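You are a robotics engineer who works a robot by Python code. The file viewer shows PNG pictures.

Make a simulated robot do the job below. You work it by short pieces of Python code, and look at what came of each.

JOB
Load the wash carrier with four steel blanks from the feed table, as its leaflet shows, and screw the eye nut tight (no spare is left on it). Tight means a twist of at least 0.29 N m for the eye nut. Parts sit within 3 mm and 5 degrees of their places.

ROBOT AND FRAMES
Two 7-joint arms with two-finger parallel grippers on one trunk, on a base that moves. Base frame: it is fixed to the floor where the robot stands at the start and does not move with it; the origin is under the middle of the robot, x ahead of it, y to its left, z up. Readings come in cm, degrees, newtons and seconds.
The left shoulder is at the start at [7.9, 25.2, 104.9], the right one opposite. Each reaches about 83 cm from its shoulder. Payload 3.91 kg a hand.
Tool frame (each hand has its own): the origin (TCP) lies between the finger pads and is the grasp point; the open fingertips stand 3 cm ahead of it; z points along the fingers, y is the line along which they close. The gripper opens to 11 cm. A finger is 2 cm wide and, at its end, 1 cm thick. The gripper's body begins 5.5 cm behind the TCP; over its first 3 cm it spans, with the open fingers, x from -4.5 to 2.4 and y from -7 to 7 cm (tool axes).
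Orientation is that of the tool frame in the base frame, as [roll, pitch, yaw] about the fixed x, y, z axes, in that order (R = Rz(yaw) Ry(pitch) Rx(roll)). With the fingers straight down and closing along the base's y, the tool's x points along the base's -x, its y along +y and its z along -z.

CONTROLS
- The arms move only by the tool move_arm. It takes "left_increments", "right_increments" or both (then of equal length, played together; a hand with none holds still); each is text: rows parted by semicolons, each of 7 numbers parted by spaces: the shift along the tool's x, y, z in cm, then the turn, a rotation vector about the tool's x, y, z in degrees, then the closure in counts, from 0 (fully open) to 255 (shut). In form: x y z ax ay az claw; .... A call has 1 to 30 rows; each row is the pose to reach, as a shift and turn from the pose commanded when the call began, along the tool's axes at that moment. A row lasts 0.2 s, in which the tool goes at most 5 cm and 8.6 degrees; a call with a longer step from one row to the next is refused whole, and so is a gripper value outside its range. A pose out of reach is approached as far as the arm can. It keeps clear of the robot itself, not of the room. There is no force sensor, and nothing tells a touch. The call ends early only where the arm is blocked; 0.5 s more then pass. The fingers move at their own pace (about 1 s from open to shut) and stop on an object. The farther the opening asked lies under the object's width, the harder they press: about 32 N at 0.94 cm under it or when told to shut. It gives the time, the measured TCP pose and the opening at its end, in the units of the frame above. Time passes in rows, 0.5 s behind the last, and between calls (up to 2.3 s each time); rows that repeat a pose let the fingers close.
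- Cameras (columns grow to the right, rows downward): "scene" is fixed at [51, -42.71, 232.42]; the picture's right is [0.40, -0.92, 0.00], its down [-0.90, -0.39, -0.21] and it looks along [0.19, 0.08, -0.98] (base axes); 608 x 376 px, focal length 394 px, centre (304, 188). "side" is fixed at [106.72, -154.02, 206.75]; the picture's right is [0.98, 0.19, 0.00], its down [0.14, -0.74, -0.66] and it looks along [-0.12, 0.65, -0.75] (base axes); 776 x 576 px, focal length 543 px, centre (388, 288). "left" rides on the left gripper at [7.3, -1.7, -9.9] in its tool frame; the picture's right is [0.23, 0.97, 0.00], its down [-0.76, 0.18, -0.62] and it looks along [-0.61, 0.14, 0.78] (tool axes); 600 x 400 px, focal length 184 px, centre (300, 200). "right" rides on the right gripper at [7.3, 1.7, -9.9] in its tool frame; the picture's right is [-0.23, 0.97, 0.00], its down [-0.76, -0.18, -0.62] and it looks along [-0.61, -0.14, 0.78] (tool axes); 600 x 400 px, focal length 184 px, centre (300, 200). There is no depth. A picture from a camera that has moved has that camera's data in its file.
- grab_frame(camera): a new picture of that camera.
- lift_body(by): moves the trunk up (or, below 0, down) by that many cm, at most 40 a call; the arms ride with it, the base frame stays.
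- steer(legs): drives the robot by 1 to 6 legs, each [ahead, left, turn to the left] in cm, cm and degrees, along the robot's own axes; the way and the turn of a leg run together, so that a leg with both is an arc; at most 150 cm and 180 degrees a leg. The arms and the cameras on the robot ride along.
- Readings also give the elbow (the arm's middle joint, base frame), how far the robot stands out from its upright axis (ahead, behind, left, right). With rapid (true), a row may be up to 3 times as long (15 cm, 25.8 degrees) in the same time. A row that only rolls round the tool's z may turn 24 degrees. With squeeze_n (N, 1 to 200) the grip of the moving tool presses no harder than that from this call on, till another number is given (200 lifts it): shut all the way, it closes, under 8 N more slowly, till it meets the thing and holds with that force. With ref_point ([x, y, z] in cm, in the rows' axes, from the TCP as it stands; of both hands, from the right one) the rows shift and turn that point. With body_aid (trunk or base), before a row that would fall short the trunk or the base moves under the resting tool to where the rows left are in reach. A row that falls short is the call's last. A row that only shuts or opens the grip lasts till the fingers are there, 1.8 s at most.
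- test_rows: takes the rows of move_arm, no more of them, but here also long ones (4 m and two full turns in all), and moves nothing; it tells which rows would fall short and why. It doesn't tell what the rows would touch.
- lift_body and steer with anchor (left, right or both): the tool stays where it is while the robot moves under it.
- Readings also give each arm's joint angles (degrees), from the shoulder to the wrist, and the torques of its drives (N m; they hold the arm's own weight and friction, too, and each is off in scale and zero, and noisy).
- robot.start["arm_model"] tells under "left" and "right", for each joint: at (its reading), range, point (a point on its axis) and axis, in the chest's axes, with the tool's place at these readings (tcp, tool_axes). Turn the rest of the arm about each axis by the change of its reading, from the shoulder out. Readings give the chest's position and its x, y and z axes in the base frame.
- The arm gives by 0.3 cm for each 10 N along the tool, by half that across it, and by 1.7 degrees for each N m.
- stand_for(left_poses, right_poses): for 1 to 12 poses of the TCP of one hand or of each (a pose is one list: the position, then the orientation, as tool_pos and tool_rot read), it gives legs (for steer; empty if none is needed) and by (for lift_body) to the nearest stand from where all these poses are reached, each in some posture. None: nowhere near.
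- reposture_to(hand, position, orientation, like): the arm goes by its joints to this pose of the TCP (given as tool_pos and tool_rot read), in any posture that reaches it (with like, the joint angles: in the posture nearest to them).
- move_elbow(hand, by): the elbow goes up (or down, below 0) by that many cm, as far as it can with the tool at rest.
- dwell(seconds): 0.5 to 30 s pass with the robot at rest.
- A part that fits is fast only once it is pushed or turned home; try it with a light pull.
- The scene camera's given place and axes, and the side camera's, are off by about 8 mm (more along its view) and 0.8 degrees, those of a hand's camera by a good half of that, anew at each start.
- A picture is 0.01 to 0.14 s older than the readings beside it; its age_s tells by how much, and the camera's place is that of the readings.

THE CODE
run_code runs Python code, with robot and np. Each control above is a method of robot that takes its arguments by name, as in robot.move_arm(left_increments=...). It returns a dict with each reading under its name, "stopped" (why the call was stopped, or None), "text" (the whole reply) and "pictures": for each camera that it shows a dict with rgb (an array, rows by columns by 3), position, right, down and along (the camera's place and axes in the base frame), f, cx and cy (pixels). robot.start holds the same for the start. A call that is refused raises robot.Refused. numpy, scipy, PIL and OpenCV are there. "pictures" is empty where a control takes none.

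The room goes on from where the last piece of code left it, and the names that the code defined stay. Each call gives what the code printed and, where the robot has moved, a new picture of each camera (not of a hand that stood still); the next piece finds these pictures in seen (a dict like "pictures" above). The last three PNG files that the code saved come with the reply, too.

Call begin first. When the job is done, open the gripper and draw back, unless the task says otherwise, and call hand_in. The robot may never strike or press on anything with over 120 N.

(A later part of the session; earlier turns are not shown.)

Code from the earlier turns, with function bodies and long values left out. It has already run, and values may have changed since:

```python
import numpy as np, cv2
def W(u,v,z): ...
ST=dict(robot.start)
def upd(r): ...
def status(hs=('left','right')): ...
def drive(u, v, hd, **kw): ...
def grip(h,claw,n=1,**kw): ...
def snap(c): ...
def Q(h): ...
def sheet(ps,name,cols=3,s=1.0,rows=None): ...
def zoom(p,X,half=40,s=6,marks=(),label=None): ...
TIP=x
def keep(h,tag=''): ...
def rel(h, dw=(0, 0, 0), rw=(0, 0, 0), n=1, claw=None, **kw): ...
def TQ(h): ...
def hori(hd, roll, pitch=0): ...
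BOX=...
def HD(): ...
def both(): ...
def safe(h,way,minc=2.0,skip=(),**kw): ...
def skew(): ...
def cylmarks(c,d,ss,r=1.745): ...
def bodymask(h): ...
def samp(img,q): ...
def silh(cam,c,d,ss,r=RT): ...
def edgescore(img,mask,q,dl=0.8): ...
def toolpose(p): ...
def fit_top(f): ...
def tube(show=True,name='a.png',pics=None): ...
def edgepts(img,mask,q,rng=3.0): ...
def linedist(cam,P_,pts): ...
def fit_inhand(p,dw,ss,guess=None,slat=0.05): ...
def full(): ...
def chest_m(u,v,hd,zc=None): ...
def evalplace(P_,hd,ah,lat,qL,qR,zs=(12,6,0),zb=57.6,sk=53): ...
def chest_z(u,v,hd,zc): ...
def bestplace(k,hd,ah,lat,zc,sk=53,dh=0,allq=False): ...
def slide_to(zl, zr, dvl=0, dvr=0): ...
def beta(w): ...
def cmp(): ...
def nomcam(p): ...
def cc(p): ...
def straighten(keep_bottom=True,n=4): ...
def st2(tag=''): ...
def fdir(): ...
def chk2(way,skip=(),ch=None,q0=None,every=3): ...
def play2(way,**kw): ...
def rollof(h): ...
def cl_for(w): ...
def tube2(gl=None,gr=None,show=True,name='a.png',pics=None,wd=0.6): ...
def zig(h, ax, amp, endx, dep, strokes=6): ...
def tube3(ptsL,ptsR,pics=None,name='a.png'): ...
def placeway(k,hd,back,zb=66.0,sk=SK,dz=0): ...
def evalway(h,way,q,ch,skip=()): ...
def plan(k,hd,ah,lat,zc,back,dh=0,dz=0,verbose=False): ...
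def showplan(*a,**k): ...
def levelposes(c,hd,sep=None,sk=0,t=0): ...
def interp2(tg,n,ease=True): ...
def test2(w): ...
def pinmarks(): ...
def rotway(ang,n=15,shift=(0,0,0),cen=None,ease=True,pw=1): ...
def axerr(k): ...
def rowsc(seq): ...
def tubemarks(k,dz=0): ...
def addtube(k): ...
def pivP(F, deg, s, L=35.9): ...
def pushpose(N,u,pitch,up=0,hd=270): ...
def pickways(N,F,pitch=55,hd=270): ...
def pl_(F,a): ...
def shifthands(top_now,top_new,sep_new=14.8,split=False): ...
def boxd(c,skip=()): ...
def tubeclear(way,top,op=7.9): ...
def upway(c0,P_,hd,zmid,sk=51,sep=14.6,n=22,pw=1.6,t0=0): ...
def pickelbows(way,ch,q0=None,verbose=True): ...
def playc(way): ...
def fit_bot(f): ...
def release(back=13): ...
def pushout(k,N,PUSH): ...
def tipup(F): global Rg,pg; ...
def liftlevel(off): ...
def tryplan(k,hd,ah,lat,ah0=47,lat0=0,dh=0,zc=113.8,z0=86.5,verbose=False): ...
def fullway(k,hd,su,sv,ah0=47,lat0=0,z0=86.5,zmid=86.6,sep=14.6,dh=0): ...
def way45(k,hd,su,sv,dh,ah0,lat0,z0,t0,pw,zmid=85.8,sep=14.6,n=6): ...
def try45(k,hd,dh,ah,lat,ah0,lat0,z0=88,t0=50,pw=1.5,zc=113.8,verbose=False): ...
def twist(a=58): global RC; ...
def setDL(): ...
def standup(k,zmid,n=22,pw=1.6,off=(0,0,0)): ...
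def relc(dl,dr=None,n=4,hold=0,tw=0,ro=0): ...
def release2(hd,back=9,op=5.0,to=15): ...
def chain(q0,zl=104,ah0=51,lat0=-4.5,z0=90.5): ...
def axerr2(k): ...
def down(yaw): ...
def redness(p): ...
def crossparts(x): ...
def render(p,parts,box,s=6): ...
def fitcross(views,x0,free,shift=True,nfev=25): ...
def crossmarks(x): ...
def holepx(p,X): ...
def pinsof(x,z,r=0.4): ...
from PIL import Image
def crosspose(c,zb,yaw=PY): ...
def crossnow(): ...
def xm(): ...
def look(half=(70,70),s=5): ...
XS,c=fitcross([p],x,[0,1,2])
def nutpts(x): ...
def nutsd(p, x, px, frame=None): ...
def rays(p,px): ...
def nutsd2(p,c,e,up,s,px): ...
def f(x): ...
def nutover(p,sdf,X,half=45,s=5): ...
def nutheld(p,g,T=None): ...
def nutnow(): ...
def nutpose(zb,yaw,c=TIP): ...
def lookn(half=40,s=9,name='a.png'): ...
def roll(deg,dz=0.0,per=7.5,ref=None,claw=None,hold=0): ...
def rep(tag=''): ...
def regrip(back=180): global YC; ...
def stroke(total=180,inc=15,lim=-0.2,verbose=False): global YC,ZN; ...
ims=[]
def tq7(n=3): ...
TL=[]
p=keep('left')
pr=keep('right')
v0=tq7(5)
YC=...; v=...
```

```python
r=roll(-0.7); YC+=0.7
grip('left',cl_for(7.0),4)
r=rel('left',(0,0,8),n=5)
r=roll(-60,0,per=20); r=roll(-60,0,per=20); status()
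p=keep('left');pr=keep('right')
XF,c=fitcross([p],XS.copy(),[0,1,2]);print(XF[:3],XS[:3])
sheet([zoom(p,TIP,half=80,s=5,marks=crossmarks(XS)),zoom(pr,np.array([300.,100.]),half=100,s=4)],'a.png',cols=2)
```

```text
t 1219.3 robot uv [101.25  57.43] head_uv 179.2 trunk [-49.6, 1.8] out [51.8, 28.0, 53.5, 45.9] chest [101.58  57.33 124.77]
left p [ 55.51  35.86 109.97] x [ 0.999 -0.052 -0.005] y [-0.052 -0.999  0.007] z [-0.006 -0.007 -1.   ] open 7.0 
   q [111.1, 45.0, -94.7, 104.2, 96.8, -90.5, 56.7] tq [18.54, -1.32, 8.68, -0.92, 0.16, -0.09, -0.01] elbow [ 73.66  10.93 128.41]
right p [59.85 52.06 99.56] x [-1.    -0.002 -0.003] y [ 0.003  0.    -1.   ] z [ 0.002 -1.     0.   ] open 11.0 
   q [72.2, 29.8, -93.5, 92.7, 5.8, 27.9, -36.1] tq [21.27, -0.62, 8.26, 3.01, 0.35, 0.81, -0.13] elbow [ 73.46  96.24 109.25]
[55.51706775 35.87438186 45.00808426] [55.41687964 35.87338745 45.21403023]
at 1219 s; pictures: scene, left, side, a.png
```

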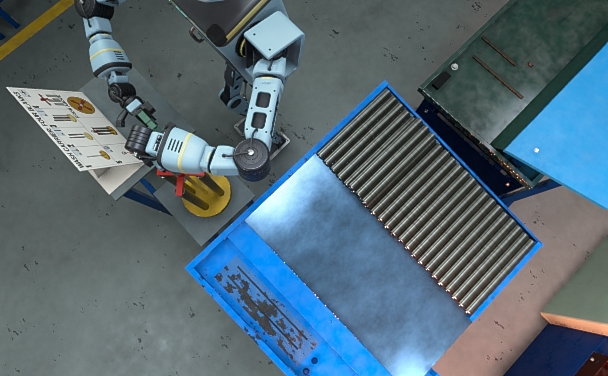

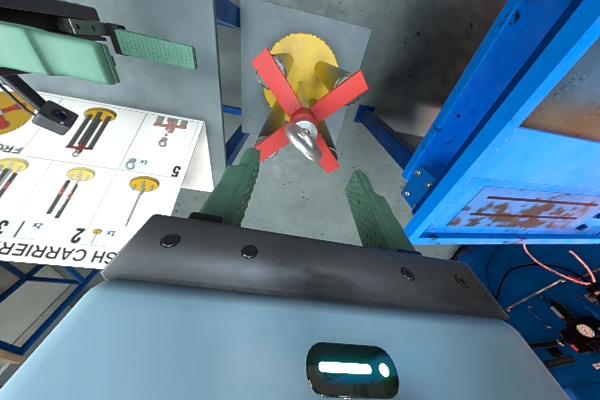

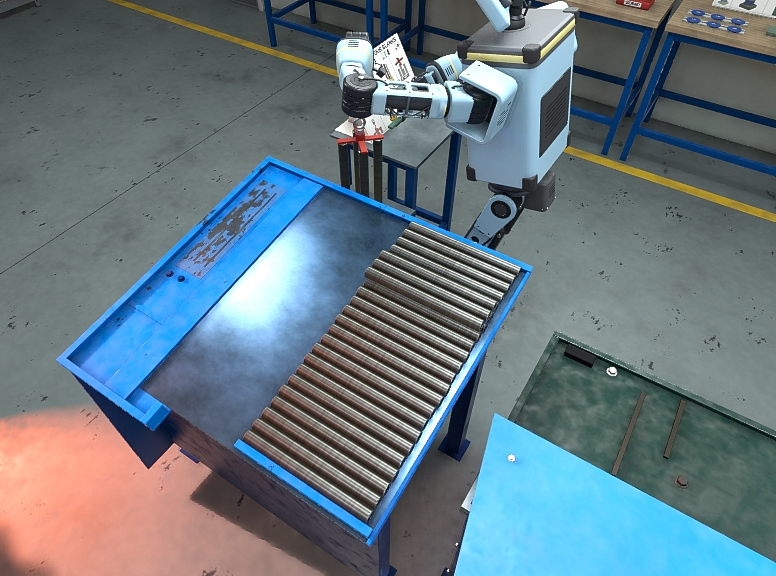

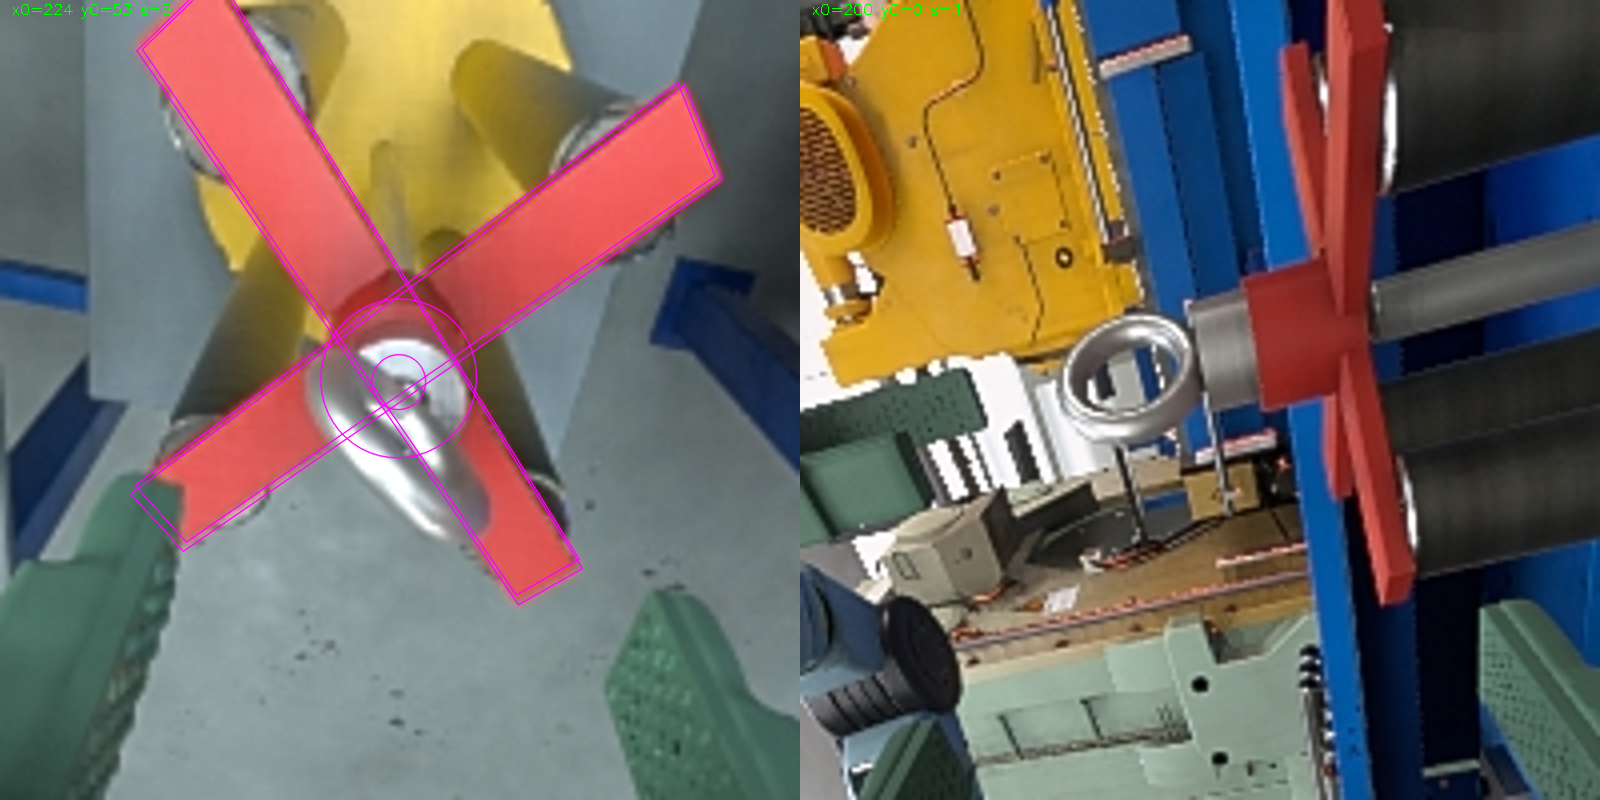

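```python
BOX['eye']=([52.5,33,96],[58.5,39,103.6])
r=safe('right',[(W(62.7,64,104),hori(262,-90)),(W(57,76,117),hori(220,-90)),(W(52,80,122),hori(190,-90))],minc=2.5)
r=safe('left',[(W(55.5,36,114),down(0)),(W(62,38,114),down(0))],minc=1.0,claw=0)
r=drive(122,64,HD()); print(r['stopped']); status()
p=keep('left')
s0=robot.start['pictures']; sc=snap('scene'); sd=snap('side')
def up(a,k): return cv2.resize(a.astype(np.uint8),None,fx=k,fy=k,interpolation=cv2.INTER_CUBIC)
Image.fromarray(np.vstack([up(s0['scene']['rgb'],2),up(sc['rgb'],2)])).save('a.png')
Image.fromarray(np.hstack([up(s0['side']['rgb'][20:420,250:600],2.5),up(sd['rgb'][20:420,250:600],2.5)])).save('b.png')
Image.fromarray(up(np.rot90(p['rgb'][:260],2).copy(),3)).save('c.png')
```

```text
None
t 1226.0 robot uv [121.88  63.93] head_uv 179.4 trunk [-49.7, 1.8] out [52.7, 28.0, 54.0, 56.8] chest [122.33  63.81 124.8 ]
left p [ 82.82  44.6  113.91] x [1.    0.002 0.   ] y [ 0.002 -1.    -0.003] z [-0.     0.003 -1.   ] open 11.02 
   q [117.0, 47.0, -93.2, 116.9, 103.2, -92.3, 70.6] tq [16.03, -1.98, 7.64, -1.72, 0.09, 0.07, 0.05] elbow [ 95.51  16.63 131.19]
right p [ 72.85  86.6  122.03] x [-0.175  0.985 -0.002] y [-0.005 -0.003 -1.   ] z [-0.984 -0.175  0.005] open 11.0 
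   q [47.6, 48.7, -32.7, 136.7, 2.4, -60.7, -35.0] tq [15.7, 3.98, 7.06, 2.65, -0.51, 0.8, -0.1] elbow [104.91 113.12 107.37]
at 1226 s; pictures: scene, right, left, side, a.png, b.png, c.png
```

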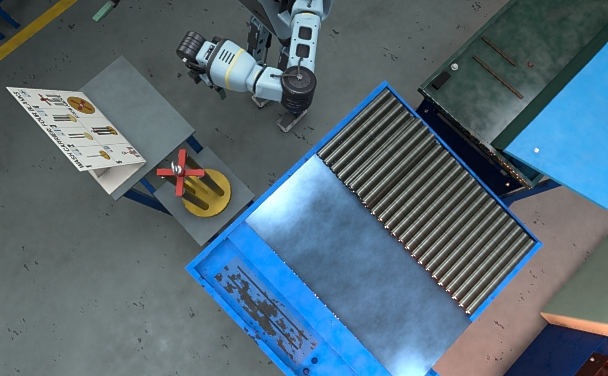

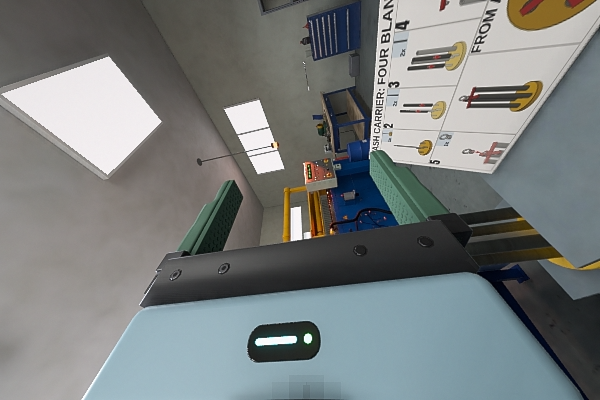

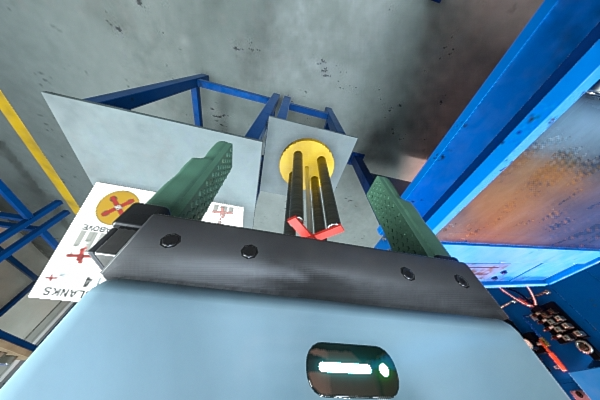

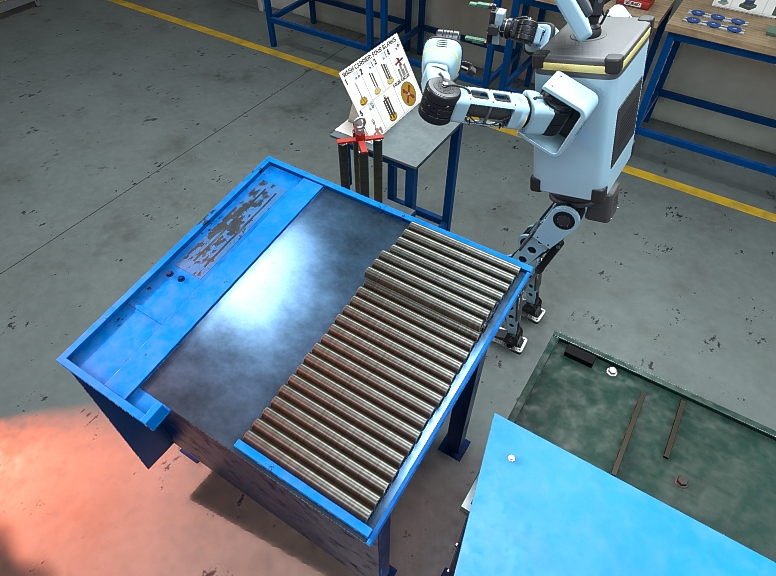

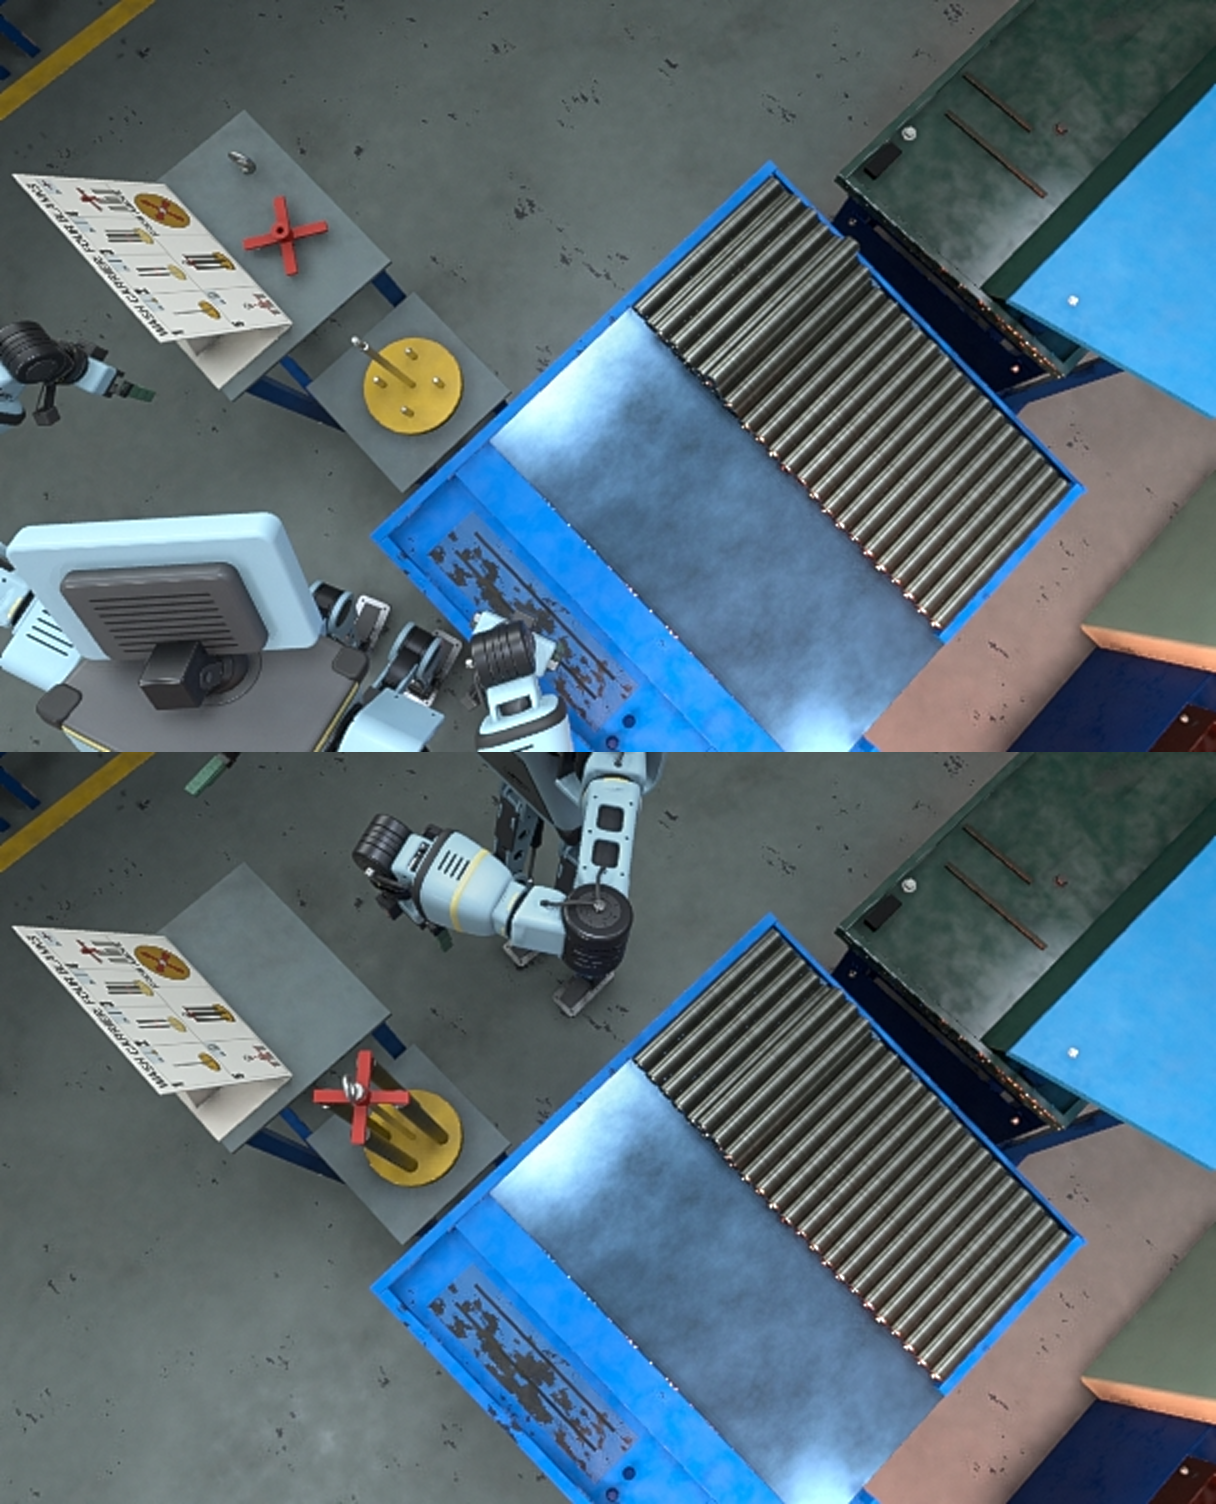

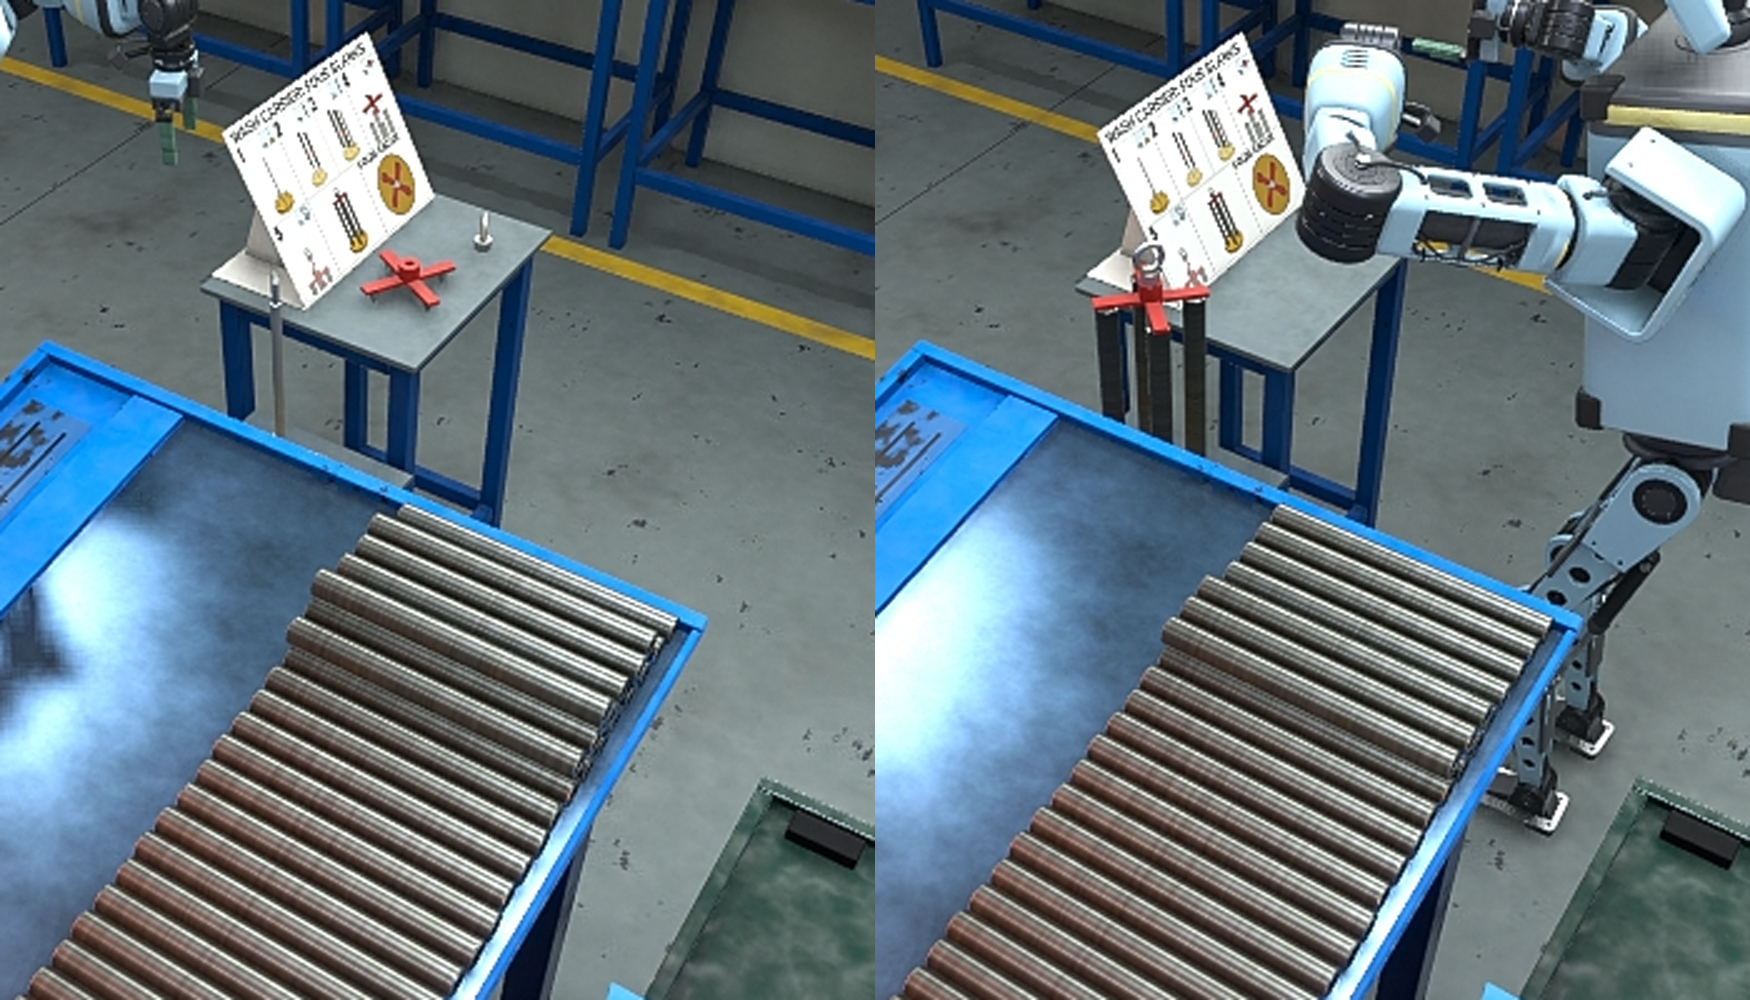

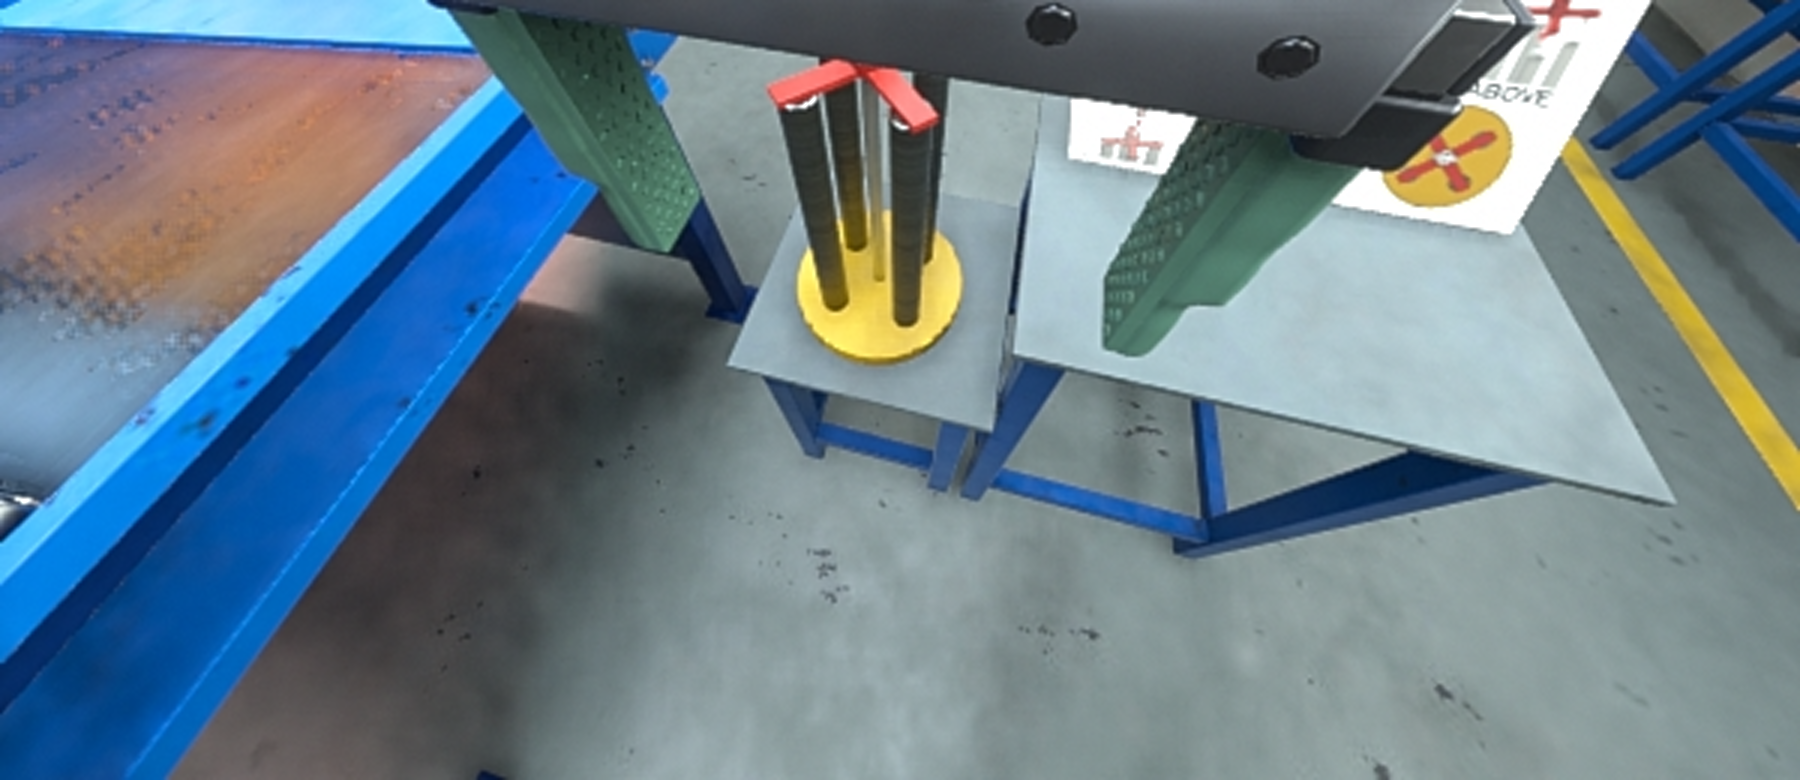

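Request:
hand_in()

```text
Handed in.
```

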